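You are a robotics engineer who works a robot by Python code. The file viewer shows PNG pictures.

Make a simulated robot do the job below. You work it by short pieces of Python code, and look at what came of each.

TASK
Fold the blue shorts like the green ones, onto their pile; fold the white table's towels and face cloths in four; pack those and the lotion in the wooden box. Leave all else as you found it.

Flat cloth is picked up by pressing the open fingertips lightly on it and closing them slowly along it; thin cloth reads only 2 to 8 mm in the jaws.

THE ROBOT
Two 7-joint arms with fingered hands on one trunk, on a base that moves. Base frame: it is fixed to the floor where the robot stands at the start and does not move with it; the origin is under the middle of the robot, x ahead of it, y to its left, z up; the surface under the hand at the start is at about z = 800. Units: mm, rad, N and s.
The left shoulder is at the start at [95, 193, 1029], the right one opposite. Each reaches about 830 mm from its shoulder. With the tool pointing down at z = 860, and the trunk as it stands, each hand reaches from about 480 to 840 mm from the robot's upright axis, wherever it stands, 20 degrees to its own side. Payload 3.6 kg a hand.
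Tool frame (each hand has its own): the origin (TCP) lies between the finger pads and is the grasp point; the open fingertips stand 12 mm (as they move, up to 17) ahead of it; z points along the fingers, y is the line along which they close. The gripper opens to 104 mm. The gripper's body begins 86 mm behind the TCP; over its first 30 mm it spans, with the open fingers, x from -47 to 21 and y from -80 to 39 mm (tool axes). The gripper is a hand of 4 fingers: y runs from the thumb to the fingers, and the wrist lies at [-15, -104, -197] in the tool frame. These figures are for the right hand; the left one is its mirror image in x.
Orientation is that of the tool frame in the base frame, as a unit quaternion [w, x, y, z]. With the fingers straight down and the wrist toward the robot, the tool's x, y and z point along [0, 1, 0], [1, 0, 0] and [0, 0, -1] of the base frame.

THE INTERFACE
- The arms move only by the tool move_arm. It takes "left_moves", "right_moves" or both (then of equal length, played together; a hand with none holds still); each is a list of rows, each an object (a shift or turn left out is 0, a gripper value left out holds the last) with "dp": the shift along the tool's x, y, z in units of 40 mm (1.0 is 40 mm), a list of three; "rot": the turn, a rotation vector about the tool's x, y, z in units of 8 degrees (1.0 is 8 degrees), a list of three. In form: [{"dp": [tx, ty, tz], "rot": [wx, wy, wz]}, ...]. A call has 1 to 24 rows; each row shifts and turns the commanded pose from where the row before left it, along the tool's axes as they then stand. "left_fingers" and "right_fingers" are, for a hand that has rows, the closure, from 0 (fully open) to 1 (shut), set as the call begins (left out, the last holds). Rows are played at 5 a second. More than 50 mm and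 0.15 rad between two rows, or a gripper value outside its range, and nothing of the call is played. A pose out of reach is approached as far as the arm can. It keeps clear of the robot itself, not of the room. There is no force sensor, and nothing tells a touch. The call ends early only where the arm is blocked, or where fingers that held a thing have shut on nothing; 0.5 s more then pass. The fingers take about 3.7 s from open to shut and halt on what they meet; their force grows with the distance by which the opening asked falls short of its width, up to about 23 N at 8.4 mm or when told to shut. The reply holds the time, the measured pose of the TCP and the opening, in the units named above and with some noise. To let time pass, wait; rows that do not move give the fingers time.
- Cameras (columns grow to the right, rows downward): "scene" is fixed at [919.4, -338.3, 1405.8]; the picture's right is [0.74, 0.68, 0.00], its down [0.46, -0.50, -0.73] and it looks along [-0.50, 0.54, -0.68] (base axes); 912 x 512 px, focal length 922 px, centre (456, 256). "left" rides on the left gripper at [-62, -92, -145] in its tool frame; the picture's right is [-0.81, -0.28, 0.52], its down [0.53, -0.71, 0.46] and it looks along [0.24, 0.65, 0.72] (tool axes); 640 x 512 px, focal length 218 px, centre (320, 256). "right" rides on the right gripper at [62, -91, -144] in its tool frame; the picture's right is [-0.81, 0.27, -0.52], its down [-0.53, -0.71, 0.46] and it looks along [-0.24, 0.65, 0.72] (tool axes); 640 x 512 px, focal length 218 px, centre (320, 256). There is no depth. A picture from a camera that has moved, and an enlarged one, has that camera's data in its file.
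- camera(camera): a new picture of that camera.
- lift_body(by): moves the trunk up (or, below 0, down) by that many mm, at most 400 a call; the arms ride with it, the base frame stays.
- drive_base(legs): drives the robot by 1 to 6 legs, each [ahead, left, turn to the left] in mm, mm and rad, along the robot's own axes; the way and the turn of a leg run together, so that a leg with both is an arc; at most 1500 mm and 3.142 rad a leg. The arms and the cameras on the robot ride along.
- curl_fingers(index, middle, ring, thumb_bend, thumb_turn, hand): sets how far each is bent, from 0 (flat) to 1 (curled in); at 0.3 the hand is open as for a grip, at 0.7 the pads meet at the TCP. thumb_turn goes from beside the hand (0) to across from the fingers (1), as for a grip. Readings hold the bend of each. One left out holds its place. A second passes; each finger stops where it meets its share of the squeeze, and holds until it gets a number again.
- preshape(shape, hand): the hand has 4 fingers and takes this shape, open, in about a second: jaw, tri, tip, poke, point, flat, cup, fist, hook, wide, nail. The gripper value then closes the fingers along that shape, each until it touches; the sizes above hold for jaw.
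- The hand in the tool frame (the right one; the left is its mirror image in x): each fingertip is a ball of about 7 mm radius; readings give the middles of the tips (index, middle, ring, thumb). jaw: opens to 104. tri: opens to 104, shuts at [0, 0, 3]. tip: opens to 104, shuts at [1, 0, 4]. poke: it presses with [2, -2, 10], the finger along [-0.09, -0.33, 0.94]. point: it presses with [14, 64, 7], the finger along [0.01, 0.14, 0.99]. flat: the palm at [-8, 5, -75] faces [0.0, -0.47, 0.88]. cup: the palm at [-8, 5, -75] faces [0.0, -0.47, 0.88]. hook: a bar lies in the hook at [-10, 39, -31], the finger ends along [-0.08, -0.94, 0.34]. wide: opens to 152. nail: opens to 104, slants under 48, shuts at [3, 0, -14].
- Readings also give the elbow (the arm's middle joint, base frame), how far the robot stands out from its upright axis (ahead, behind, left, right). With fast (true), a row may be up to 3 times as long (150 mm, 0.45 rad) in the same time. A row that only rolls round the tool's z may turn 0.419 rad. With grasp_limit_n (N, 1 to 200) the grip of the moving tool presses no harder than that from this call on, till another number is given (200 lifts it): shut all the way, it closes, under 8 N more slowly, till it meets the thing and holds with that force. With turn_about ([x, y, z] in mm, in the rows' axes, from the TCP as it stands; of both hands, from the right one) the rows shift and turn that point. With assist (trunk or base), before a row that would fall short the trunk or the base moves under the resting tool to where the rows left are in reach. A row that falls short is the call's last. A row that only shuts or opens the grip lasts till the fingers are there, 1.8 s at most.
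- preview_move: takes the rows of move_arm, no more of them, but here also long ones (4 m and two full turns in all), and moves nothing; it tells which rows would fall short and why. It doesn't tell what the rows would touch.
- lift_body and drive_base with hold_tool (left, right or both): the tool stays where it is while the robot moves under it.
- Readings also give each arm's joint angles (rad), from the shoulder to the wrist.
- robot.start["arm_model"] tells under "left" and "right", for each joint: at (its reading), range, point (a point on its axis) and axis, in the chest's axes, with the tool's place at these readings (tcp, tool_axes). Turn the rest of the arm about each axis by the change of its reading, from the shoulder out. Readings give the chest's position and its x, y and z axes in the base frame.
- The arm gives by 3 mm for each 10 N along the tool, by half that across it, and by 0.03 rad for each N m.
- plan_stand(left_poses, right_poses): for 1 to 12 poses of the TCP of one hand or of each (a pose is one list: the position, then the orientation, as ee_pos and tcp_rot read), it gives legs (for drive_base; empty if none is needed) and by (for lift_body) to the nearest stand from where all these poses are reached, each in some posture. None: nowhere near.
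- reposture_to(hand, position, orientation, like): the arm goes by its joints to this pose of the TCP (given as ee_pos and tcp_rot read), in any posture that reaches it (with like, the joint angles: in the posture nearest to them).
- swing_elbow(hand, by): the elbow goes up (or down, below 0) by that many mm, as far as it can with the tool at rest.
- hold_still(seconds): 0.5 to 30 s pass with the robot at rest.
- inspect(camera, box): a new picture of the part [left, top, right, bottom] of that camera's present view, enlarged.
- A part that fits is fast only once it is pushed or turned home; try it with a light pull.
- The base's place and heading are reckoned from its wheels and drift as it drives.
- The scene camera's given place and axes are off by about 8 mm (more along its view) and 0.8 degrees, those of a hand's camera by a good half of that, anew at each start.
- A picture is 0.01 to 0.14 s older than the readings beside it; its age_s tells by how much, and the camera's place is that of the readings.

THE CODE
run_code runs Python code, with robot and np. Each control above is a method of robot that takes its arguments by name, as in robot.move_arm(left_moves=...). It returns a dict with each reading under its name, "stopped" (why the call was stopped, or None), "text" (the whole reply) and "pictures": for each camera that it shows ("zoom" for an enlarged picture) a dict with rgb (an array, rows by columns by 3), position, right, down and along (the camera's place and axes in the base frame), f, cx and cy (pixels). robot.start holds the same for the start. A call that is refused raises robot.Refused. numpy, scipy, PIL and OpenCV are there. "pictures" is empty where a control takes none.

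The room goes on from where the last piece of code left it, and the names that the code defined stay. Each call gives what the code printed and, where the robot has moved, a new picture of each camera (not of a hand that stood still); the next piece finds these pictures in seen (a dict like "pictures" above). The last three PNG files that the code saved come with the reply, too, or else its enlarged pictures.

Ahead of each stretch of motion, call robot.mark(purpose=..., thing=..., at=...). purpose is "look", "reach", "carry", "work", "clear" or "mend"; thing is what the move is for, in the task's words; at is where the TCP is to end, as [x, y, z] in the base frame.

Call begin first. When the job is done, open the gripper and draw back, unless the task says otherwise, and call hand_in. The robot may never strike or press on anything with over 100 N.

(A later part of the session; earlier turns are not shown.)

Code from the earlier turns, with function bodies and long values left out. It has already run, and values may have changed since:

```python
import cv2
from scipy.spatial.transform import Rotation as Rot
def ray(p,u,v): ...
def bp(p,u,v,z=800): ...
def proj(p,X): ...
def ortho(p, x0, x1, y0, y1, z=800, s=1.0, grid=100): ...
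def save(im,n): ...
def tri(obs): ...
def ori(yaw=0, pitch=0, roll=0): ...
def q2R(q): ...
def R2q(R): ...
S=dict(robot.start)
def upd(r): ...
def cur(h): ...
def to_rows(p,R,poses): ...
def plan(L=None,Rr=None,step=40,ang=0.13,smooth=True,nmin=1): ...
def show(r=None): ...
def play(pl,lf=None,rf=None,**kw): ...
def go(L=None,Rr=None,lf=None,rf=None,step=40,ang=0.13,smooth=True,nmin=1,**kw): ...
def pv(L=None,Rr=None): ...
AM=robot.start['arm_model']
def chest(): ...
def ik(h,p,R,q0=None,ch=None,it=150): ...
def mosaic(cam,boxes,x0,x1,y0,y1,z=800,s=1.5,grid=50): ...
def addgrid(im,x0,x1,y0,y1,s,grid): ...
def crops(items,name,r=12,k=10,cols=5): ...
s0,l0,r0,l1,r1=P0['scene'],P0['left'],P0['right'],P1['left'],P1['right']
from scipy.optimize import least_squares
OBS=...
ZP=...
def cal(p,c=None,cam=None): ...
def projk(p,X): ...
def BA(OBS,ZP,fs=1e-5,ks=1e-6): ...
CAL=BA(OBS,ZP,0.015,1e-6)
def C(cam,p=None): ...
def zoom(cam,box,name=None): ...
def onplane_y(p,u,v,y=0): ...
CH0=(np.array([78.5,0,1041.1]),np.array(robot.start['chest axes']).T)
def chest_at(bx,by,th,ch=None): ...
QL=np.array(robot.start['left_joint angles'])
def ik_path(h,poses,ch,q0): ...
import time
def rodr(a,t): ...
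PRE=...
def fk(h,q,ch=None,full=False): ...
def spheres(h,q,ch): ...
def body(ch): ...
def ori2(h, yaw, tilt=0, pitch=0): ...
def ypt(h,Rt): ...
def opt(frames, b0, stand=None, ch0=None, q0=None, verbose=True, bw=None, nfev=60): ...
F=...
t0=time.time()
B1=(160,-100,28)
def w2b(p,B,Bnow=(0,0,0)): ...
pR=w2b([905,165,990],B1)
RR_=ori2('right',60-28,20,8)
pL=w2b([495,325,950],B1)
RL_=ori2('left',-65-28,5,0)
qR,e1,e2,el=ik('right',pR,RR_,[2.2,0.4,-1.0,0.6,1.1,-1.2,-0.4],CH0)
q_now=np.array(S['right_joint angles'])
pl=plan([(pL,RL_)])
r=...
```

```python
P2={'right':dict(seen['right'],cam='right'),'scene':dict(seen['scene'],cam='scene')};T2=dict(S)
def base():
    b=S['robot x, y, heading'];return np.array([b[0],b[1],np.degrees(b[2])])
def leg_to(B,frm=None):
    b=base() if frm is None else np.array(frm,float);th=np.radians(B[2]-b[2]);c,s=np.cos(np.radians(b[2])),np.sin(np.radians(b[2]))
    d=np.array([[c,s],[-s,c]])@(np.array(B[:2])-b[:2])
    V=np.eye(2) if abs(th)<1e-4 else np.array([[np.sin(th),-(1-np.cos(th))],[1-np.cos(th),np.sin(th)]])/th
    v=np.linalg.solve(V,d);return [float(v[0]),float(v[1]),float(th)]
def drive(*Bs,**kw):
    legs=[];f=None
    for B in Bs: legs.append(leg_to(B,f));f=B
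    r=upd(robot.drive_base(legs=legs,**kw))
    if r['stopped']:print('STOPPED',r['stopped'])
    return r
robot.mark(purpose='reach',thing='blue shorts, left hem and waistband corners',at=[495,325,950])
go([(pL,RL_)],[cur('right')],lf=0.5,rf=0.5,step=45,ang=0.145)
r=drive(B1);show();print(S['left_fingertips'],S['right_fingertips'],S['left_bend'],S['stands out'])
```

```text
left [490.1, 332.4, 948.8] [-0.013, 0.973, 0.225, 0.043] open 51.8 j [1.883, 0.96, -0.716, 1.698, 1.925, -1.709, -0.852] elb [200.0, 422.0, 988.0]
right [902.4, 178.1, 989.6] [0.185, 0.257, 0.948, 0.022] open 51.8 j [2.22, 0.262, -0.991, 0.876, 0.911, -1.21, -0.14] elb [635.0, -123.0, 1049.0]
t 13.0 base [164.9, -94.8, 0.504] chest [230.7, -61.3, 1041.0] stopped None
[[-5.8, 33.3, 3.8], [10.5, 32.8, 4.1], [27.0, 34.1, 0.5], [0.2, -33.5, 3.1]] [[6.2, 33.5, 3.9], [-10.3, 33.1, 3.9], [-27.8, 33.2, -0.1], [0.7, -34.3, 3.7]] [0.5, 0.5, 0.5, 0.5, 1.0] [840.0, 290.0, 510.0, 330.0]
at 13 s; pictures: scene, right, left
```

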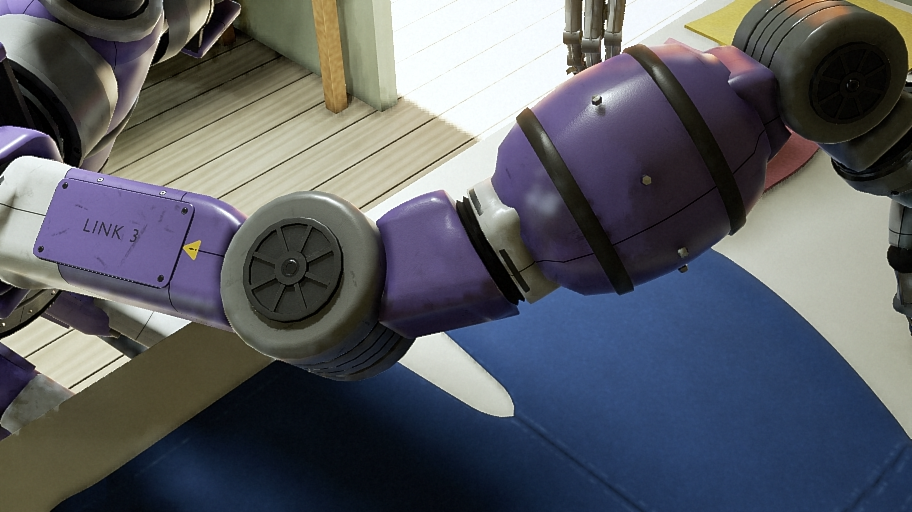

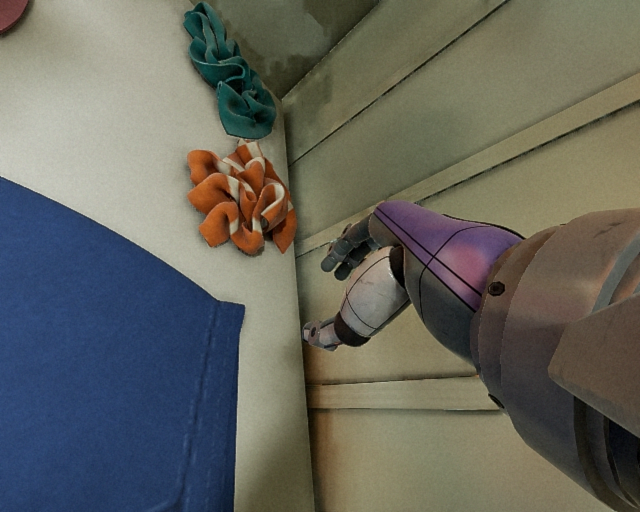

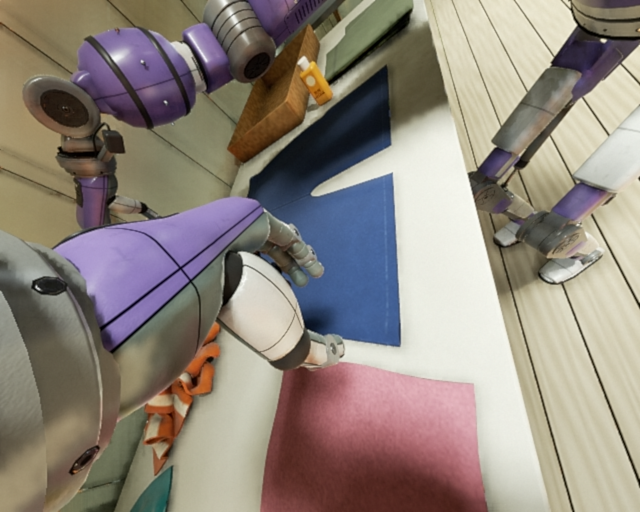

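```python
P3={k:dict(v,cam=k) for k,v in seen.items()};r2,r3,l3=P2['right'],P3['right'],P3['left']
crops([('wL r2',r2,223,135),('wR r2',r2,298,322),('T r2',r2,231,231),('wL r3',r3,245,305),('T r3',r3,180,503),
('LL l3',l3,400,346),('Li l3',l3,392,172),('Ri l3',l3,390,147),('RR l3',l3,387,66),('cr l3',l3,310,194),('pnR l3',l3,473,384),('sn r3',r3,250,140)],'a.png')
zoom('right',[180,270,300,370],'b.png')
zoom('left',[270,10,420,130],'c.png')
print(bp(cal(l3),400,346,804),bp(cal(l3),392,172,802),bp(cal(l3),390,147,802),bp(cal(l3),473,384,807))
print(tri([(cal(r2),223,135),(cal(r3),245,305),(cal(r0),189,92),(cal(l0),301.5,155.5)]))
```

```text
[476.17376773 348.12819069 804.        ] [467.686915    64.54227222 802.        ] [ 4.67188488e+02 -1.47027021e-01  8.02000000e+02] [409.25299993 380.70500648 807.        ]
(array([946.71924665, 201.96485476, 815.99168019]), [array([-0.9, -1.4]), array([1.5, 7.2]), array([-1.3, -0.6]), array([-1.7,  1.5])])
at 13 s; pictures: a.png, b.png, c.png
```

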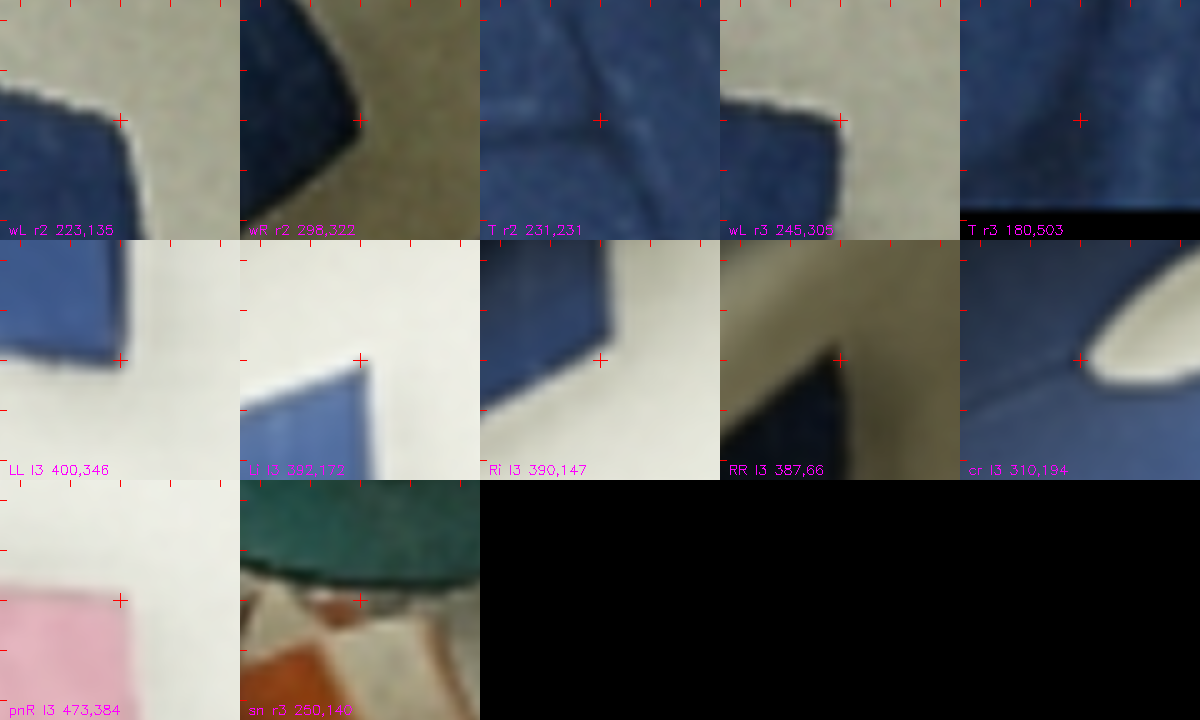

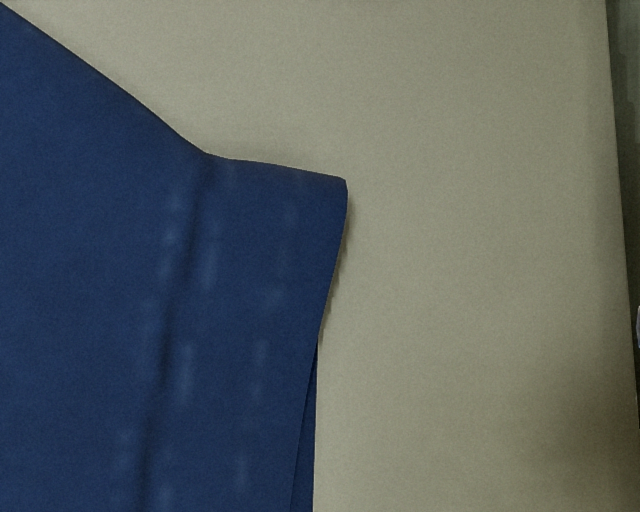

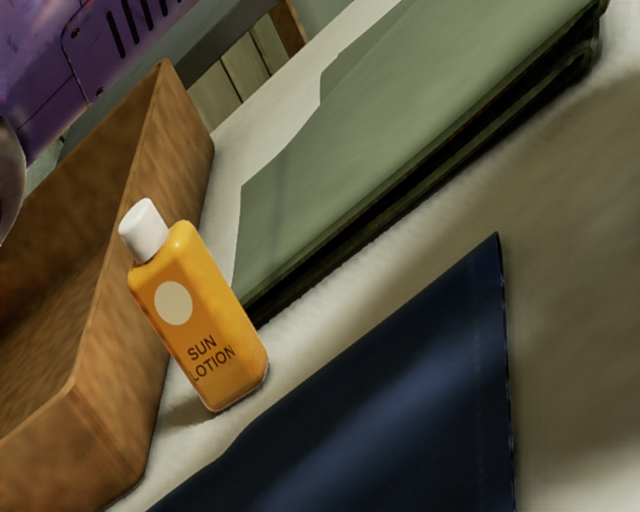

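```python
r3['st']=1;l3['st']=1
OBS['wL']+=[(r2,223.2,135),(r3,245.2,305.5)];OBS['wR']+=[(r2,298.3,323)];OBS['T']+=[(r2,231.5,232.5),(r3,178.5,506.5)]
OBS['LL']+=[(l3,400.5,346.8)];OBS['Li']+=[(l3,392.6,171.8)];OBS['Ri']+=[(l3,391.4,145.2)];OBS['RR']+=[(l3,386.7,64)];OBS['cr']+=[(l3,310.5,194)];OBS['pnR']+=[(l3,473.8,383.3)]
STB={1:np.array([165,-95.])}
def odo(X,d,c):  # true world -> odometry frame of a stand
    X=np.array(X,float).copy();a=d[2];v=X[:2]-c
    X[:2]=c+d[:2]+[np.cos(a)*v[0]-np.sin(a)*v[1],np.sin(a)*v[0]+np.cos(a)*v[1]];return X
def BA(OBS,ZP,fs=0.015,v=True):
    names=list(OBS);cams=list(CAL);sts=list(STB);n0=25+3*len(sts)
    X0=[tri(OBS[n])[0] if len(OBS[n])>1 else bp(*OBS[n][0]) for n in names]
    def res(x,v=False):
        Cc={c:x[8*i:8*i+8] for i,c in enumerate(cams)};r=[];dz=x[24];D={s:x[25+3*i:28+3*i] for i,s in enumerate(sts)}
        for c in cams:
            sp,sa=(5,np.radians(.6)) if c=='scene' else (3,np.radians(.4))
            r+=list(Cc[c][:3]/sp)+list(Cc[c][3:6]/sa)+[Cc[c][6]/fs,Cc[c][7]/1e-6]
        r.append(dz/5)
        for s in sts:r+=list(D[s]/[8,8,0.015])
        for i,n in enumerate(names):
            X=x[n0+3*i:n0+3+3*i];ee=[]
            for p,u,v_ in OBS[n]:
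                Xs=odo(X,D[p['st']],STB[p['st']]) if 'st' in p else X
                e=projk(cal(p,Cc[p['cam']]),Xs)-[u,v_];r+=list(e/(0.7*max(1,p['f']/218 if p['cam']!='scene' else 1.5)));ee+=list(e.round(1))
            if n in ZP:r.append((X[2]-dz-ZP[n][0])/ZP[n][1])
            if v:print(n,X.round(1),odo(X,D[sts[-1]],STB[sts[-1]]).round(1),np.array(ee))
        return np.array(r)
    o=least_squares(res,np.r_[np.zeros(n0),np.ravel(X0)],x_scale='jac',loss='soft_l1',f_scale=2)
    res(o.x,v);print('cost',o.cost,'dz',o.x[24],'odo',o.x[25:n0].round(4))
    Cc={c:o.x[8*i:8*i+8] for i,c in enumerate(cams)}
    for c in cams:print(c,Cc[c][:3].round(1),np.degrees(Cc[c][3:6]).round(2),Cc[c][6:].round(4))
    return Cc
np.set_printoptions(suppress=True,linewidth=200)
CAL=BA(OBS,ZP)
```

```text
RR [ 451.3 -289.1  805.3] [ 455.8 -285.4  805.3] [ 1.1 -0.  -0.1  0.3  0.3  0.6]
Ri [463.3  -6.2 803.5] [463.5  -2.3 803.5] [ 0.  -0.1 -0.2 -0.1 -0.8 -0.3  0.1  0.2]
Li [466.9  62.  803.3] [466.1  65.9 803.3] [-0.1 -0.1  0.4 -0.3 -0.1 -0.3 -0.1  0.7]
LL [478.1 343.9 807.4] [472.8 348.  807.4] [ 0.2 -0.1  1.6 -0.2  0.6 -0.2]
cr [653.1  20.9 804.1] [652.8  27.7 804.1] [-0.3 -0.3  0.6  0.1  0.3  0.3 -0.1 -0.1]
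T [882.4  11.5 802.8] [882.3  21.8 802.8] [ 1.6  0.4 -0.4 -1.  -0.  -0.2 -0.5 -0.4]
wL [947.9 198.5 818.2] [944.8 209.8 818.2] [-0.6 -0.  -1.1  0.2 -0.3  0.2  0.3  0.8]
wR [ 935.4 -187.5  806.2] [ 938.3 -176.3  806.2] [ 0.2  0.1  0.3  0.  -0.1 -0.4]
pnR [413.1 375.6 806.7] [407.4 378.6 806.7] [-0.4  0.7  0.1  0.7 -0.3 -0.2]
pnL [420.6 621.8 807.3] [411.1 624.9 807.3] [ 0.3 -0.6 -0.6 -0.1 -1.   0.2]
pfR [664.7 367.4 806.1] [659.1 374.3 806.1] [-0.  -0.2 -0.3  0. ]
pfL [669.7 617.3 805.8] [660.2 624.3 805.8] [ 0.1  0.1  0.1 -0.1]
yfR [666.9 638.6 807.7] [657.1 645.5 807.7] [-0.1  0.  -0.   0.1]
ynR [418.6 661.6 806.9] [408.5 664.7 806.9] [ 0. -0.  0.  0.]
bx [1022.5 -322.6  884.4] [1027.5 -310.1  884.4] [ 0.2 -0.6  0.   0.3]
gw [ 635.3 -592.4  820. ] [ 644.5 -585.7  820. ] [-0.3  1.3 -0.6 -1.2]
gl [ 562.4 -687.8  819.4] [ 573.1 -682.3  819.4] [ 0.  -0.1  0.   0.1]
gl2 [ 551.8 -716.9  807.7] [ 562.9 -711.6  807.7] [-1.2  0.2  0.8 -0.5]
cost 24.28983182968151 dz -0.6202499687802332 odo [ 1.5815 -0.6975  0.0154]
scene [ 0.3  0.1 -3.2] [-0.34  0.04  0.73] [-0.0229  0.    ]
left [-0.3 -4.5  1.9] [ 0.28 -0.11  0.2 ] [0.018 0.   ]
right [-2.7 -1.  -4.8] [-0.   -0.17  0.32] [-0.0201 -0.    ]
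at 13 s; pictures: none, as the robot has not moved
```

```python
gL=([497,314,812],ori2('left',-72,0,0));gR=([918,176,813],ori2('right',60,17,0))
def up(g,dz): return (np.array(g[0],float)+[0,0,dz],g[1])
foldL=[up(gL,25),gL,([497,270,880],ori2('left',-72,0,0)),([492,170,960],ori2('left',-75,0,0)),([485,30,990],ori2('left',-88,0,5)),([478,-130,930],ori2('left',-92,-10,10)),([474,-262,835],ori2('left',-80,-35,5))]
foldR=[up(gR,25),gR,([918,150,860],ori2('right',60,15,0)),([918,100,905],ori2('right',64,10,0)),([918,22,930],ori2('right',68,5,-5)),([917,-75,895],ori2('right',76,5,-5)),([916,-160,830],ori2('right',85,0,-10))]
r=pv(foldL,foldR)
```

```text
every row is in reach
left fingertips at the last pose, as now bent (base frame): [[472.0, -296.0, 838.0], [486.0, -294.0, 828.0], [501.0, -293.0, 823.0], [466.0, -229.0, 830.0]]
right fingertips at the last pose, as now bent (base frame): [[913.0, -127.0, 820.0], [930.0, -129.0, 820.0], [946.0, -129.0, 824.0], [913.0, -194.0, 833.0]]
at 13 s; pictures: scene
```

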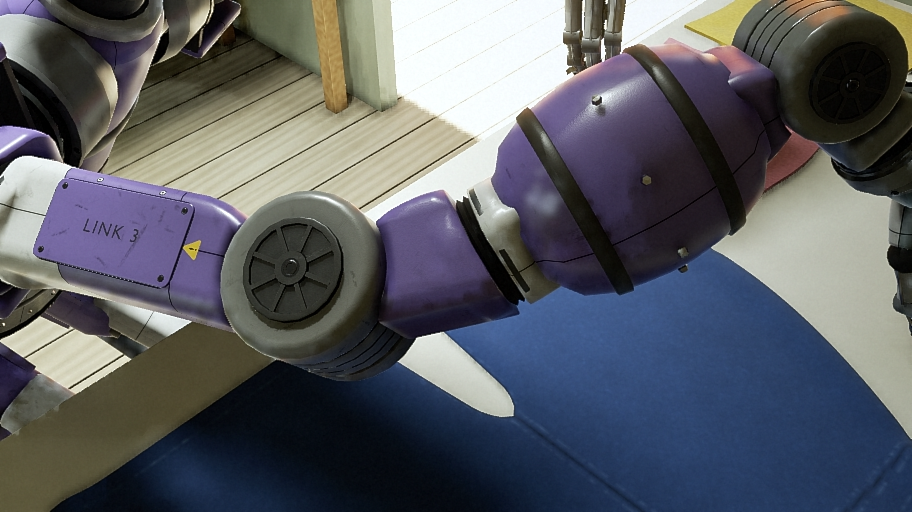

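```python
def tips(h):
    p,R=cur(h);return p+R.apply(np.array(S[h+'_fingertips']))
def st():
    for h in('left','right'):
        p,R=cur(h);print(h,p,ypt(h,R.as_matrix()).round(1),'open',S[h+'_opening'],'bend',S[h+'_bend'],'j',S[h+'_joint angles']);print('   tips',tips(h).round(1).tolist())
    print('t',S['t'],'stopped',S.get('stopped'))
robot.mark(purpose='reach',thing='blue shorts, left hem and waistband corners',at=gL[0])
go([up(gL,40),up(gL,12)],[up(gR,50),up(gR,18)],step=30);st()
zoom('left',[240,220,440,380],'a.png');zoom('right',[220,220,420,380],'b.png');
```

```text
left [497.1 313.7 823.9] [-71.8  -0.2  -0.1] open 51.8 bend [0.5, 0.5, 0.5, 0.5, 1.0] j [1.642, 0.904, -0.787, 1.67, 1.84, -1.623, -1.065]
   tips [[502.0, 280.3, 820.0], [517.3, 285.8, 819.7], [533.4, 289.7, 823.2], [486.8, 345.6, 820.9]]
right [918.2 176.2 831.2] [60.2 16.9 -0. ] open 51.8 bend [0.5, 0.5, 0.5, 0.5, 1.0] j [2.044, 0.155, -0.993, 0.595, 0.89, -1.038, -0.272]
   tips [[930.7, 207.7, 825.6], [944.2, 199.5, 830.4], [957.7, 191.8, 839.4], [901.5, 146.2, 827.5]]
t 14.7 stopped None
at 15 s; pictures: scene, right, left, a.png, b.png
```

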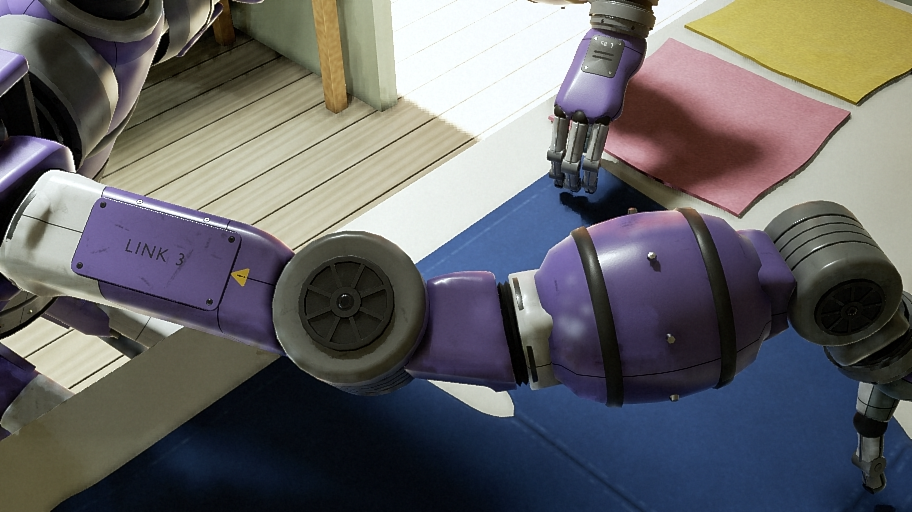

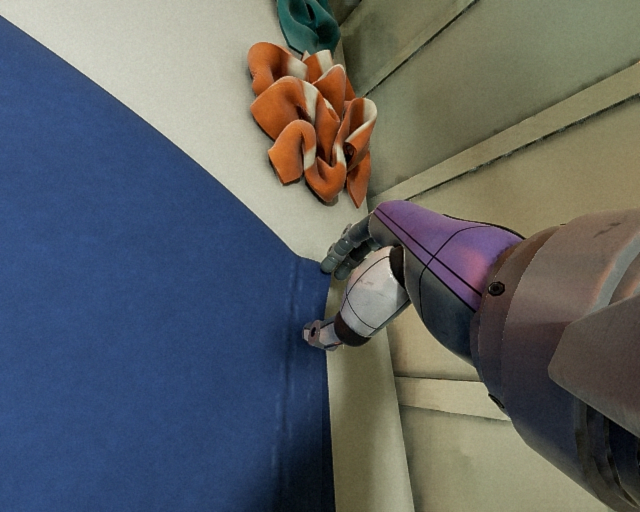

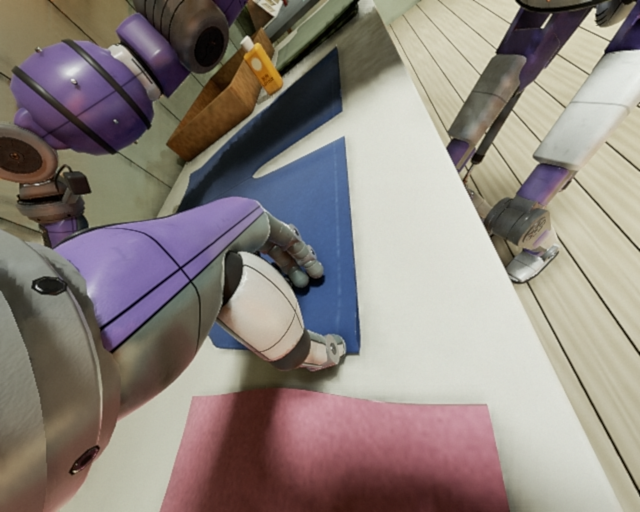

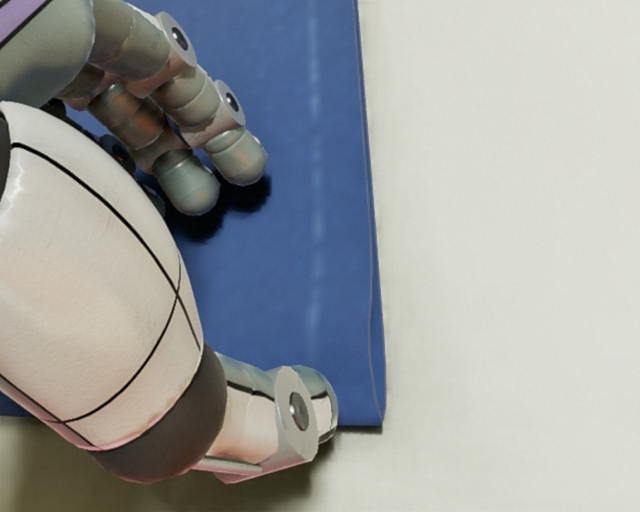

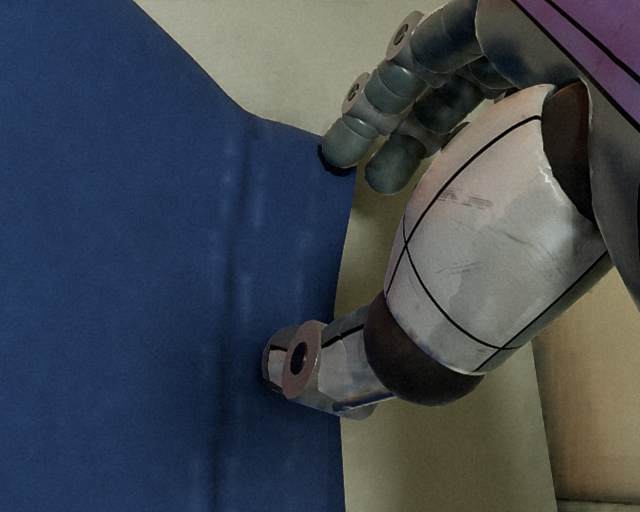

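```python
def overlay(p,h,name,z=804):
    im=p['rgb'].copy()
    for T in tips(h):
        (u,v),w=proj(p,T);cv2.circle(im,(int(u),int(v)),int(7*p['f']/w),(255,0,0),1)
        (u2,v2),w=proj(p,[T[0],T[1],z]);cv2.drawMarker(im,(int(u2),int(v2)),(255,255,0),cv2.MARKER_CROSS,10,1)
    save(im,name)
zl=zoom('left',[240,220,440,380]);zr=zoom('right',[220,220,420,380])
overlay(zl,'left','a.png');overlay(zr,'right','b.png')
print(bp(zl,384,427,807),bp(zr,247,112,808),bp(zr,355,172,816),bp(zr,335,320,805))
```

```text
[473.87526324 349.28799409 807.        ] [908.0909999  218.46426826 808.        ] [946.7859362  203.47025889 816.        ] [943.5884896  158.14964484 805.        ]
at 15 s; pictures: a.png, b.png
```

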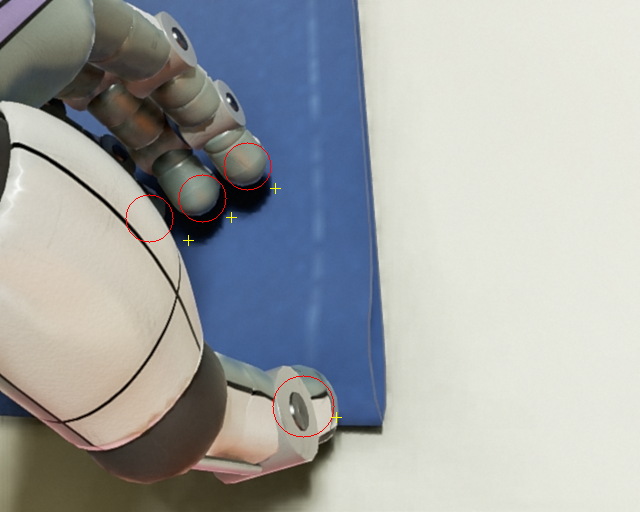

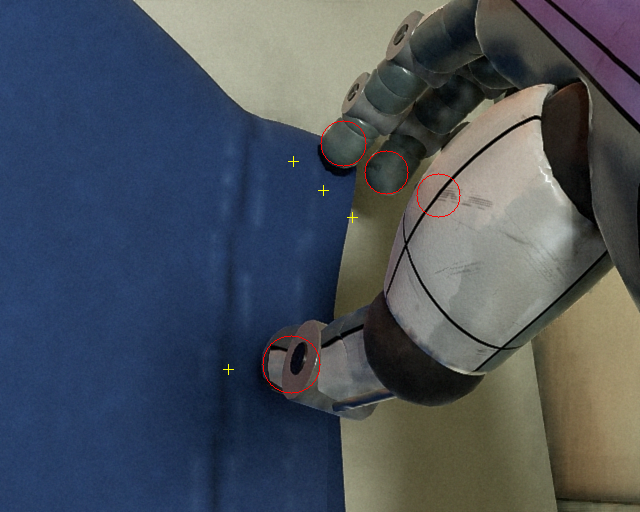

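```python
go([gL],[(np.array(gR[0])+[0,2,0],gR[1])],step=6);st();print(S['left_fingertips'],S['right_fingertips'])
zl=zoom('left',[240,220,440,380],'a.png');zr=zoom('right',[220,220,420,380],'b.png')
```

```text
left [496.7 313.7 813. ] [-72.4   0.1   0.2] open 51.8 bend [0.5, 0.5, 0.5, 0.5, 1.0] j [1.63, 0.915, -0.812, 1.665, 1.845, -1.593, -1.1]
   tips [[501.3, 280.2, 809.3], [516.6, 285.6, 809.1], [532.8, 289.4, 812.7], [486.8, 345.7, 809.8]]
right [917.8 178.8 814.5] [59.7 17.   0.2] open 51.5 bend [0.51, 0.5, 0.5, 0.5, 1.0] j [2.018, 0.141, -0.995, 0.574, 0.874, -1.0, -0.264]
   tips [[930.1, 209.3, 809.2], [944.0, 201.8, 813.9], [957.5, 194.0, 822.8], [900.8, 149.0, 810.6]]
t 16.0 stopped None
[[-5.8, 33.3, 3.8], [10.5, 32.8, 4.1], [27.0, 34.1, 0.5], [0.2, -33.5, 3.1]] [[6.1, 32.5, 3.8], [-10.3, 33.1, 3.9], [-27.8, 33.2, -0.1], [0.7, -34.3, 3.7]]
at 16 s; pictures: scene, right, left, a.png, b.png
```

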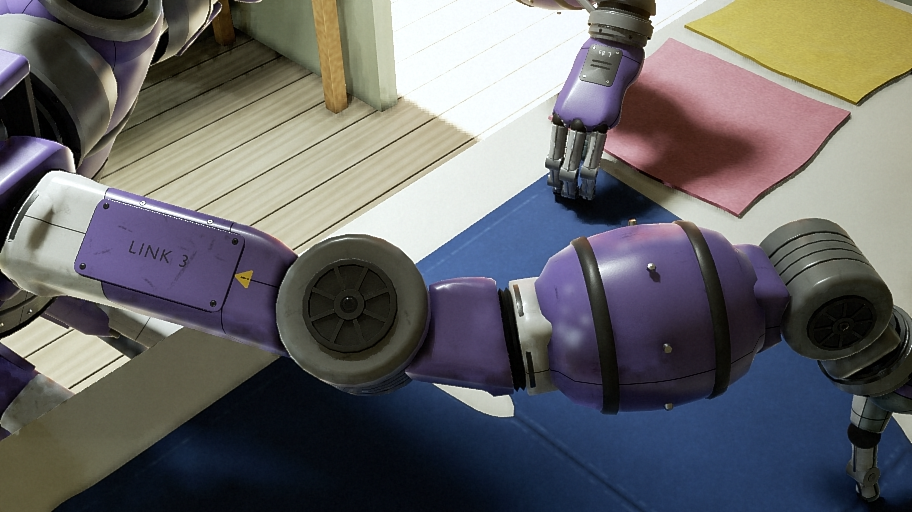

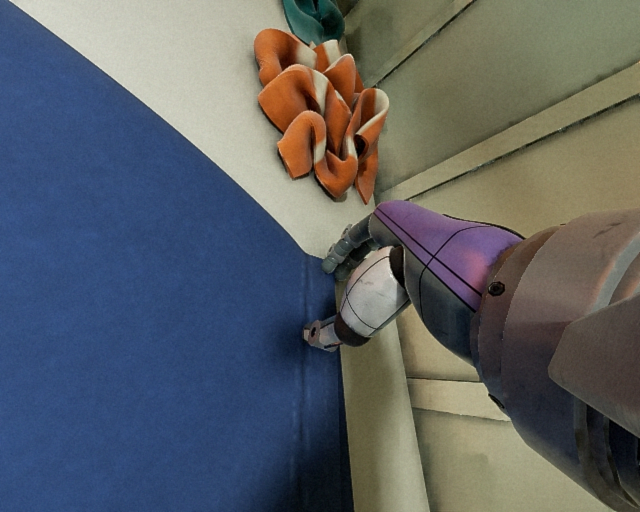

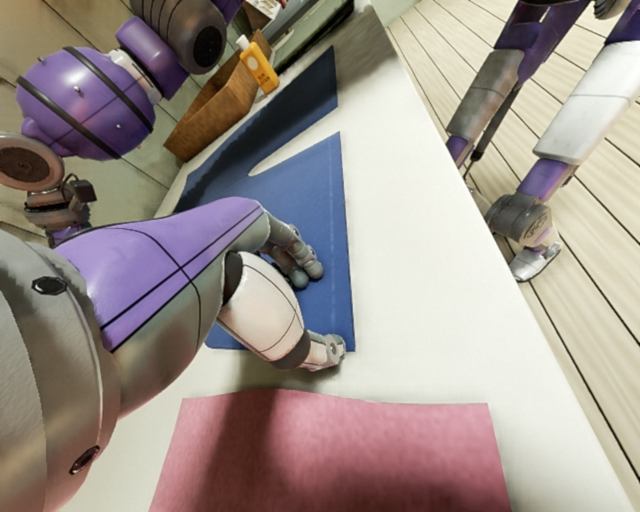

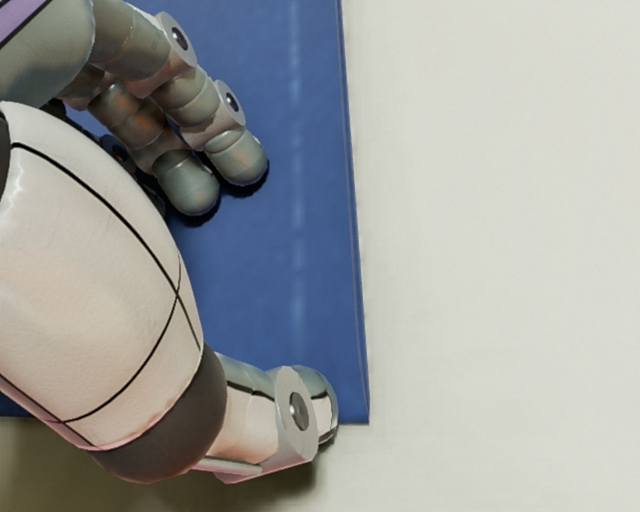

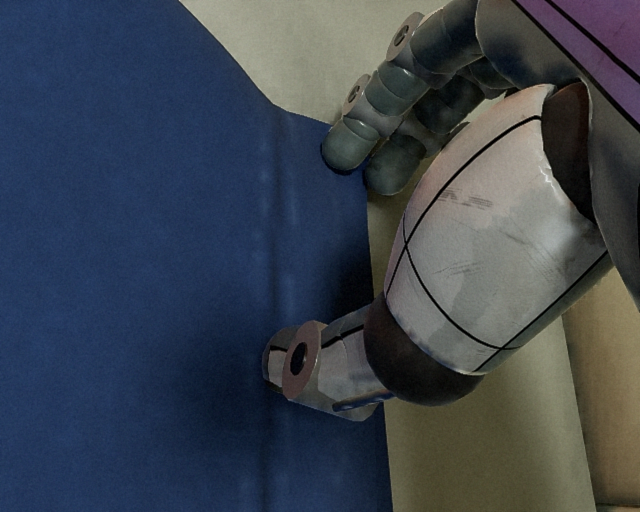

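```python
robot.mark(purpose='reach',thing='blue shorts, pinch the two left corners',at=[504,291,812])
def sweep(dl=None,dr=None,n=9,tail=2,lf=1.0,rf=1.0,dz=-1.0):
    a={}
    for h,d,f in(('left',dl,lf),('right',dr,rf)):
        if d is None:continue
        p,R=cur(h);y=R.apply([0,1,0]);y[2]=0;y/=np.linalg.norm(y)
        poses=[(p+y*d*min(1,(i+1)/n)+[0,0,dz],R) for i in range(n+tail)]
        a[h+'_moves']=to_rows(p,R,poses);a[h+'_fingers']=f
    r=upd(robot.move_arm(**a));return r
r=sweep(22,-22);st();print(S['left_fingertips'],S['right_fingertips'])
zl=zoom('left',[240,220,440,380],'a.png');zr=zoom('right',[220,220,420,380],'b.png')
```

```text
left [504.  293.2 813.8] [-72.4   0.3   0.4] open 0.0 bend [0.69, 0.7, 0.72, 0.7, 1.0] j [1.632, 0.885, -0.817, 1.707, 1.826, -1.573, -1.04]
   tips [[499.1, 285.1, 808.9], [516.3, 291.4, 810.4], [530.0, 302.0, 813.1], [502.4, 301.9, 810.3]]
right [906.6 161.1 815.7] [59.7 16.9  0.4] open 0.0 bend [0.68, 0.69, 0.71, 0.7, 1.0] j [1.972, 0.274, -1.044, 0.833, 0.878, -1.065, -0.143]
   tips [[905.1, 167.4, 809.2], [919.7, 160.6, 813.2], [929.1, 148.3, 822.3], [901.1, 150.1, 811.9]]
t 18.7 stopped None
[[-7.1, 6.2, 4.9], [11.2, 5.4, 3.5], [27.4, -0.5, 0.8], [1.1, -8.8, 3.4]] [[6.2, 4.6, 4.9], [-10.3, 6.1, 5.8], [-26.7, 0.3, 1.2], [0.3, -12.3, 3.8]]
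at 19 s; pictures: scene, right, left, a.png, b.png
```

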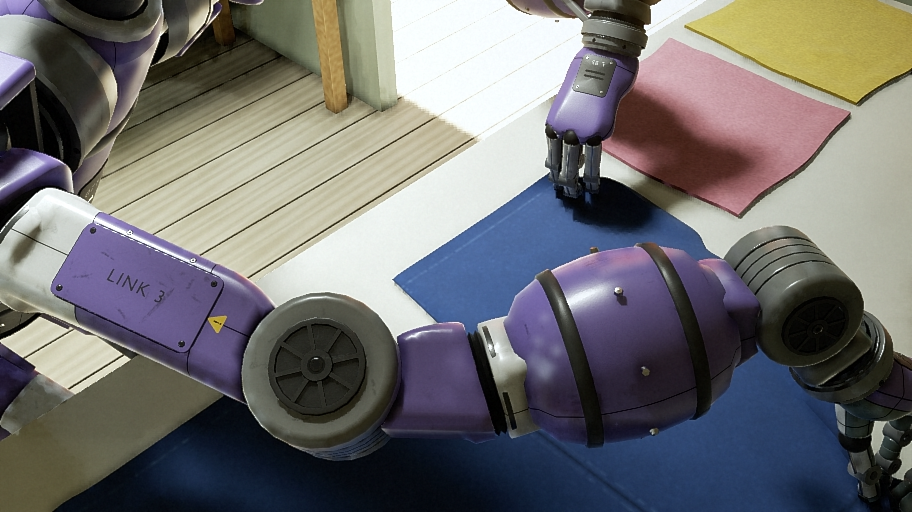

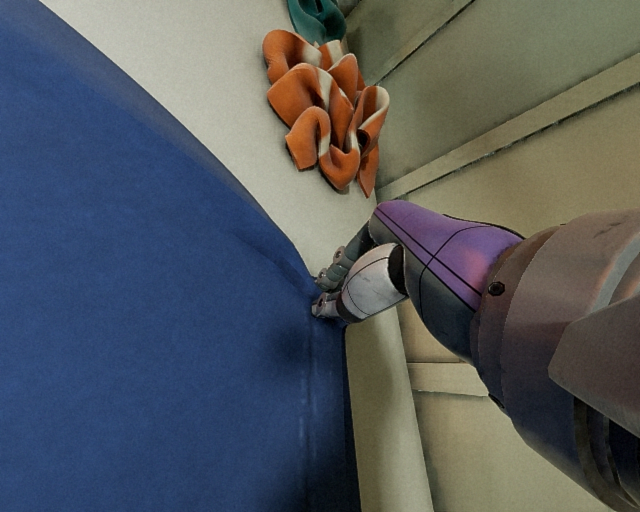

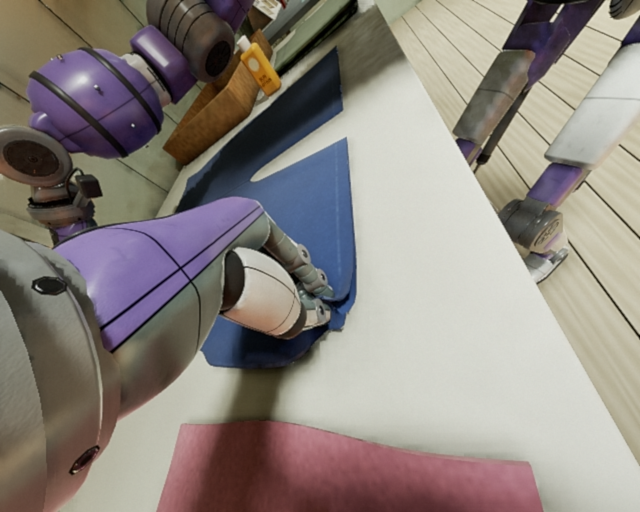

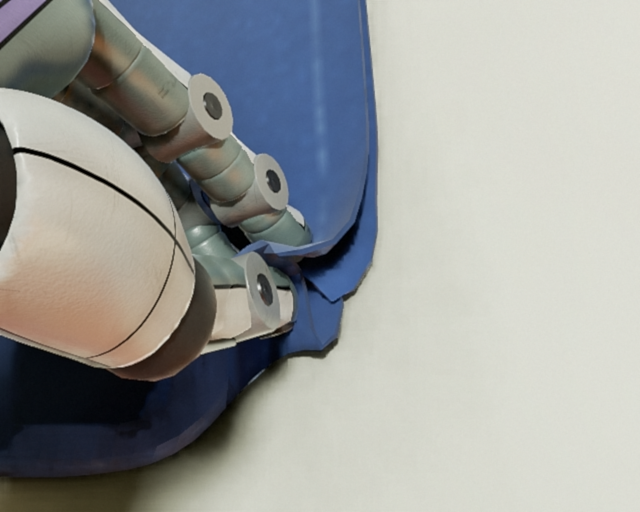

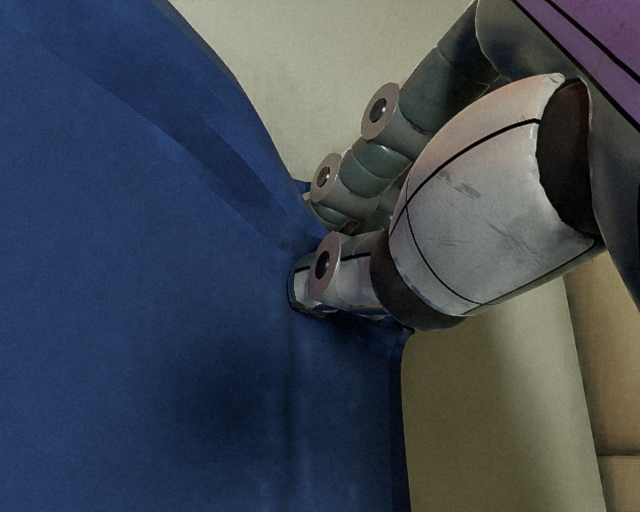

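```python
robot.mark(purpose='work',thing='fold the blue shorts leg on leg',at=[500,280,865])
go([([502,285,862],None)],[([908,155,858],None)],step=15);st();print(S['left_fingertips'],S['right_fingertips'])
zl=zoom('left',[240,220,440,380],'a.png');zr=zoom('right',[220,220,420,380],'b.png')
```

```text
right off by [-0.1 -0.9 -4. ] 0.006
left [502.3 285.1 859.1] [-72.4   0.1   0.2] open 0.0 bend [0.7, 0.7, 0.72, 0.7, 1.0] j [1.714, 0.871, -0.785, 1.737, 1.871, -1.641, -0.942]
   tips [[498.0, 277.8, 855.3], [514.5, 283.1, 855.2], [528.3, 293.9, 858.3], [501.8, 292.2, 856.4]]
right [907.9 154.1 854. ] [59.7 16.9  0.1] open 0.0 bend [0.69, 0.69, 0.71, 0.7, 1.0] j [2.028, 0.288, -1.019, 0.855, 0.897, -1.147, -0.157]
   tips [[905.7, 159.3, 847.5], [916.5, 154.4, 849.9], [930.4, 141.3, 860.6], [903.5, 144.7, 849.8]]
t 20.2 stopped None
[[-6.3, 5.6, 3.8], [11.0, 5.6, 3.9], [27.4, -0.5, 0.8], [1.7, -6.9, 2.7]] [[6.2, 3.4, 4.9], [-5.8, 4.6, 6.0], [-26.7, 0.3, 1.2], [0.3, -10.3, 4.3]]
at 21 s; pictures: scene, right, left, a.png, b.png
```

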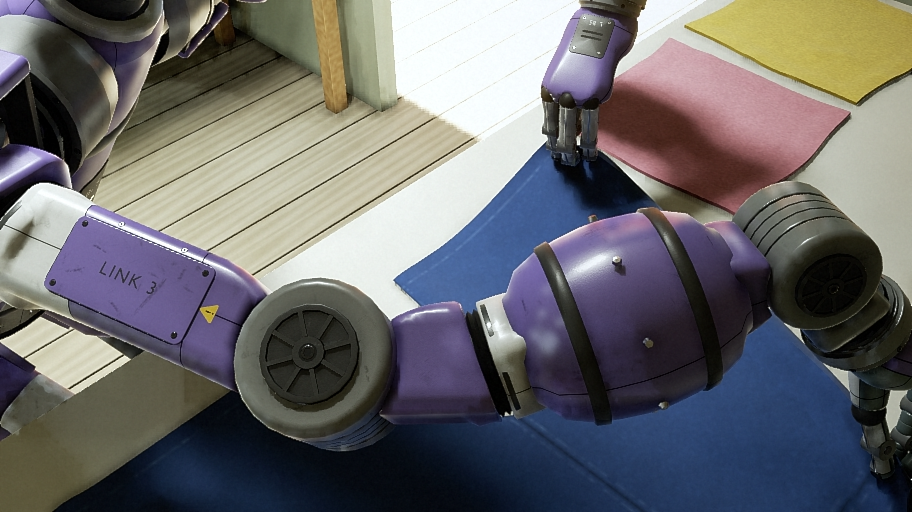

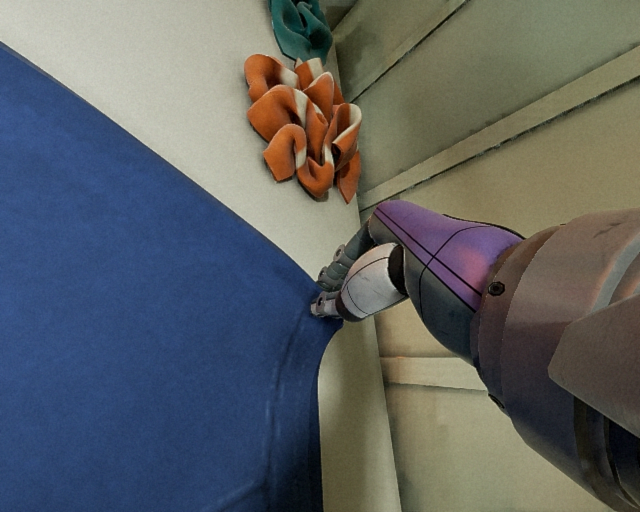

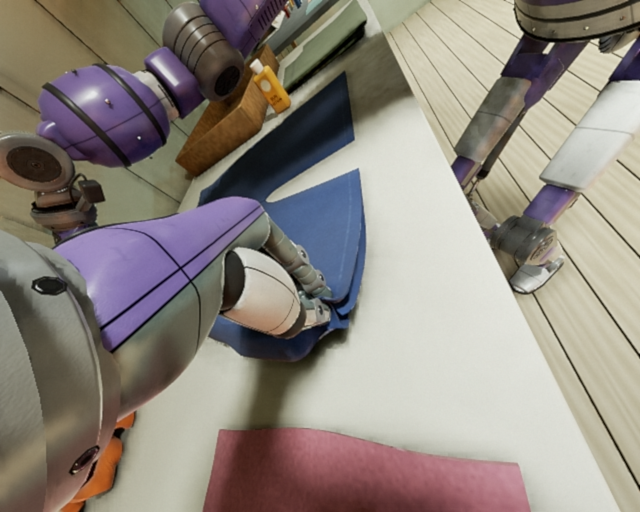

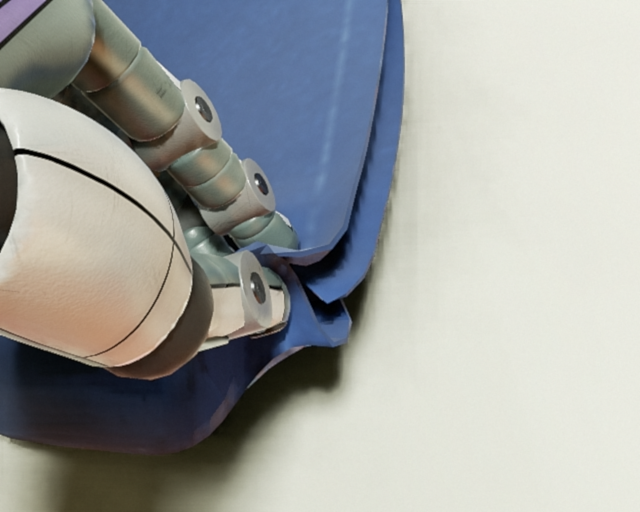

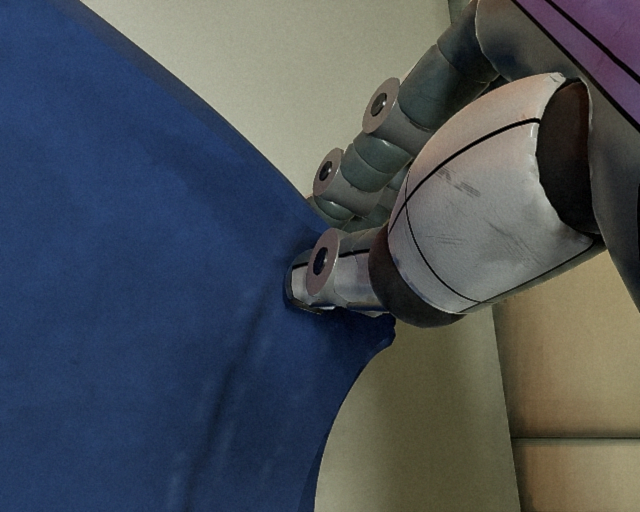

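```python
CMD={}
def meas(h): return np.array(S[h+'_ee_pos'],float),q2R(S[h+'_tcp_rot'])
def cur(h):
    m=meas(h)
    if h in CMD and np.linalg.norm(CMD[h][0]-m[0])<12 and (CMD[h][1].inv()*m[1]).magnitude()<0.08: return CMD[h]
    return m
def tips(h):
    p,R=meas(h);return p+R.apply(np.array(S[h+'_fingertips']))
def st():
    for h in('left','right'):
        p,R=meas(h);print(h,p,'d',(p-cur(h)[0]).round(1),ypt(h,R.as_matrix()).round(1),'open',S[h+'_opening'],'j',S[h+'_joint angles']);print('   tips',tips(h).round(1).tolist())
    print('t',S['t'],'base',base().round(1),'stopped',S.get('stopped'))
def play(pl,lf=None,rf=None,**kw):
    N=len(next(iter(pl.values())));rows={h:to_rows(*cur(h),pl[h]) for h in pl}
    nch=int(np.ceil(N/24));b=np.linspace(0,N,nch+1).round().astype(int)
    for i in range(nch):
        a={h+'_moves':rows[h][b[i]:b[i+1]] for h in pl}
        if i==0:
            if lf is not None:a['left_fingers']=lf
            if rf is not None:a['right_fingers']=rf
        r=upd(robot.move_arm(**a,**kw))
        if r['stopped']:
            print('STOPPED',r['stopped']);CMD.clear();break
    for h in pl:
        e=np.linalg.norm(meas(h)[0]-pl[h][-1][0]);ea=(meas(h)[1].inv()*pl[h][-1][1]).magnitude()
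        if e>4 or ea>0.04: print(h,'off by',np.round(meas(h)[0]-pl[h][-1][0],1),round(ea,3))
        if not r['stopped'] and pl[h][-1][0][2]<835: CMD[h]=(np.array(pl[h][-1][0],float),pl[h][-1][1])
        else: CMD.pop(h,None)
    return r
def sweep(dl=None,dr=None,n=9,tail=2,lf=1.0,rf=1.0,dz=0.0,**kw):
    pl={}
    for h,d in(('left',dl),('right',dr)):
        if d is None:continue
        p,R=cur(h);y=R.apply([0,1,0]);y[2]=0;y/=np.linalg.norm(y)
        pl[h]=[(p+y*d*min(1,(i+1)/n)+[0,0,dz],R) for i in range(n+tail)]
    return play(pl,lf if dl is not None else None,rf if dr is not None else None,**kw)
_drive=drive
def drive(*a,**k):
    CMD.clear();return _drive(*a,**k)
def pvp(pl):
    N=len(next(iter(pl.values())));idx=np.unique(np.linspace(0,N-1,min(N,24)).round().astype(int))
    r=robot.preview_move(**{h+'_moves':to_rows(*cur(h),[pl[h][i] for i in idx]) for h in pl})
    t=[l for l in r['text'].split('\n') if 'fingertips at' not in l];print(N,'rows;',' | '.join(t));return 'every row' in r['text']
def arcw(a):
    c,s=np.cos(np.radians(a)),np.sin(np.radians(a))
    return np.array([495+7*c,32+247*c,812+228*s]),np.array([902+6*c,22+130*c,815+112*s])
AL=[];AR=[]
for a,oL,oR in((35,(-72,0,0),(60,15,0)),(60,(-74,0,0),(63,11,0)),(90,(-85,0,5),(68,6,0)),(120,(-92,-3,8),(75,5,0)),(145,(-95,-10,5),(80,5,0)),(163,(-92,-15,0),(85,5,0))):
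    l,r_=arcw(a);AL.append((l,ori2('left',*oL)));AR.append((r_,ori2('right',*oR)))
pl=plan(AL+[([488,-213,830],ori2('left',-90,-15,0))],AR+[([897,-104,828],ori2('right',85,5,0))],step=32);pvp(pl)
```

```text
22 rows; left hand would fall short: row 20 (row 20: the arm would meet the other arm; short by 9.0 mm and 0.017 rad; the last pose is in reach with the trunk moved by 100.0 mm; with assist the robot looks for a place from which the rows are in reach)
at 21 s; pictures: scene
```

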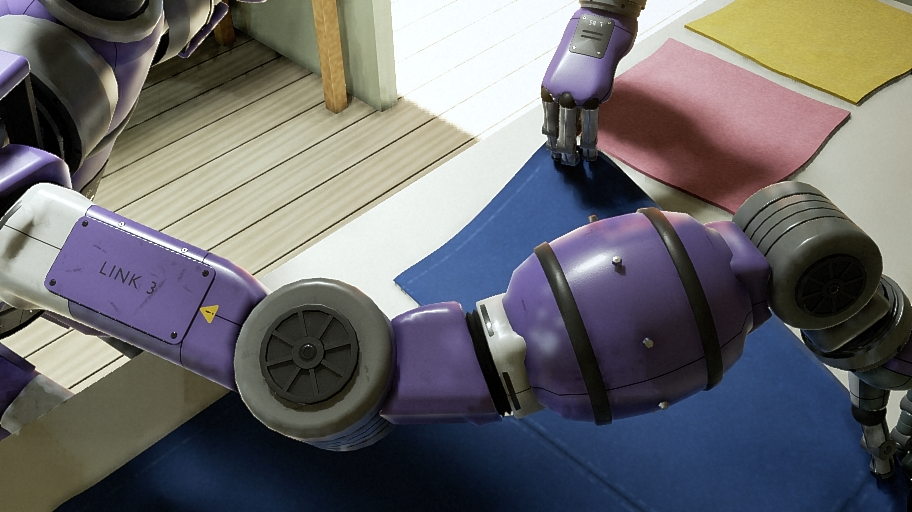

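```python
def mk(oLs,oRs,hs=(228,112)):
    AL=[];AR=[]
    for a,oL,oR in zip((35,60,90,120,145,163),oLs,oRs):
        l,r_=arcw(a)
        if a>100: l[2]=812+(l[2]-812)*0.88
        AL.append((l,ori2('left',*oL)));AR.append((r_,ori2('right',*oR)))
    return AL+[([488,-213,830],ori2('left',*oLs[-1]))],AR+[([897,-104,828],ori2('right',*oRs[-1]))]
oRs=[(60,15,0),(63,11,0),(68,6,0),(75,5,0),(80,5,0),(85,5,0)]
for end in((-90,-15,10),(-90,-25,10),(-85,-20,15),(-90,-5,15),(-90,-30,0)):
    oLs=[(-72,0,0),(-74,0,0),(-85,0,6),(-92,-5,12),(end[0],end[1]*.8,14),end]
    print(end);pvp(plan(*mk(oLs,oRs),step=32))
```

```text
(-90, -15, 10)
22 rows; every row is in reach
(-90, -25, 10)
22 rows; every row is in reach
(-85, -20, 15)
22 rows; every row is in reach
(-90, -5, 15)
22 rows; every row is in reach
(-90, -30, 0)
22 rows; every row is in reach
at 21 s; pictures: scene
```

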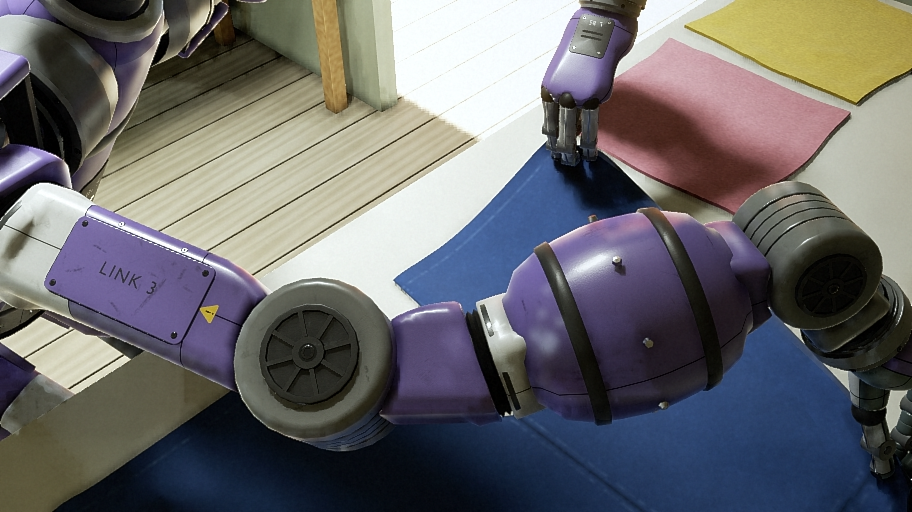

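```python
oLs=[(-72,0,0),(-74,0,0),(-85,0,6),(-92,-5,12),(-90,-14,14),(-90,-18,10)]
WL,WR=mk(oLs,oRs)
robot.mark(purpose='work',thing='fold the blue shorts leg on leg',at=[488,-213,830])
go(WL[:-1],WR[:-1],step=30);st()
```

```text
left [ 489.6 -203.6  869.8] d [0. 0. 0.] [-89.8 -18.1  10. ] open 0.0 j [2.126, -0.147, -1.494, 1.641, 2.066, -0.977, -0.365]
   tips [[481.8, -210.5, 867.9], [498.9, -210.3, 863.7], [515.4, -204.6, 860.6], [490.4, -197.3, 865.6]]
right [ 897.5 -102.2  848.1] d [0. 0. 0.] [85.2  5.3  0.2] open 0.0 j [1.806, 0.86, -0.696, 1.058, 1.529, -1.457, -0.963]
   tips [[892.8, -97.3, 842.6], [904.2, -98.1, 842.7], [924.1, -104.1, 849.4], [896.7, -112.5, 843.8]]
t 25.4 base [165.3 -95.   28.9] stopped None
at 26 s; pictures: scene, right, left
```

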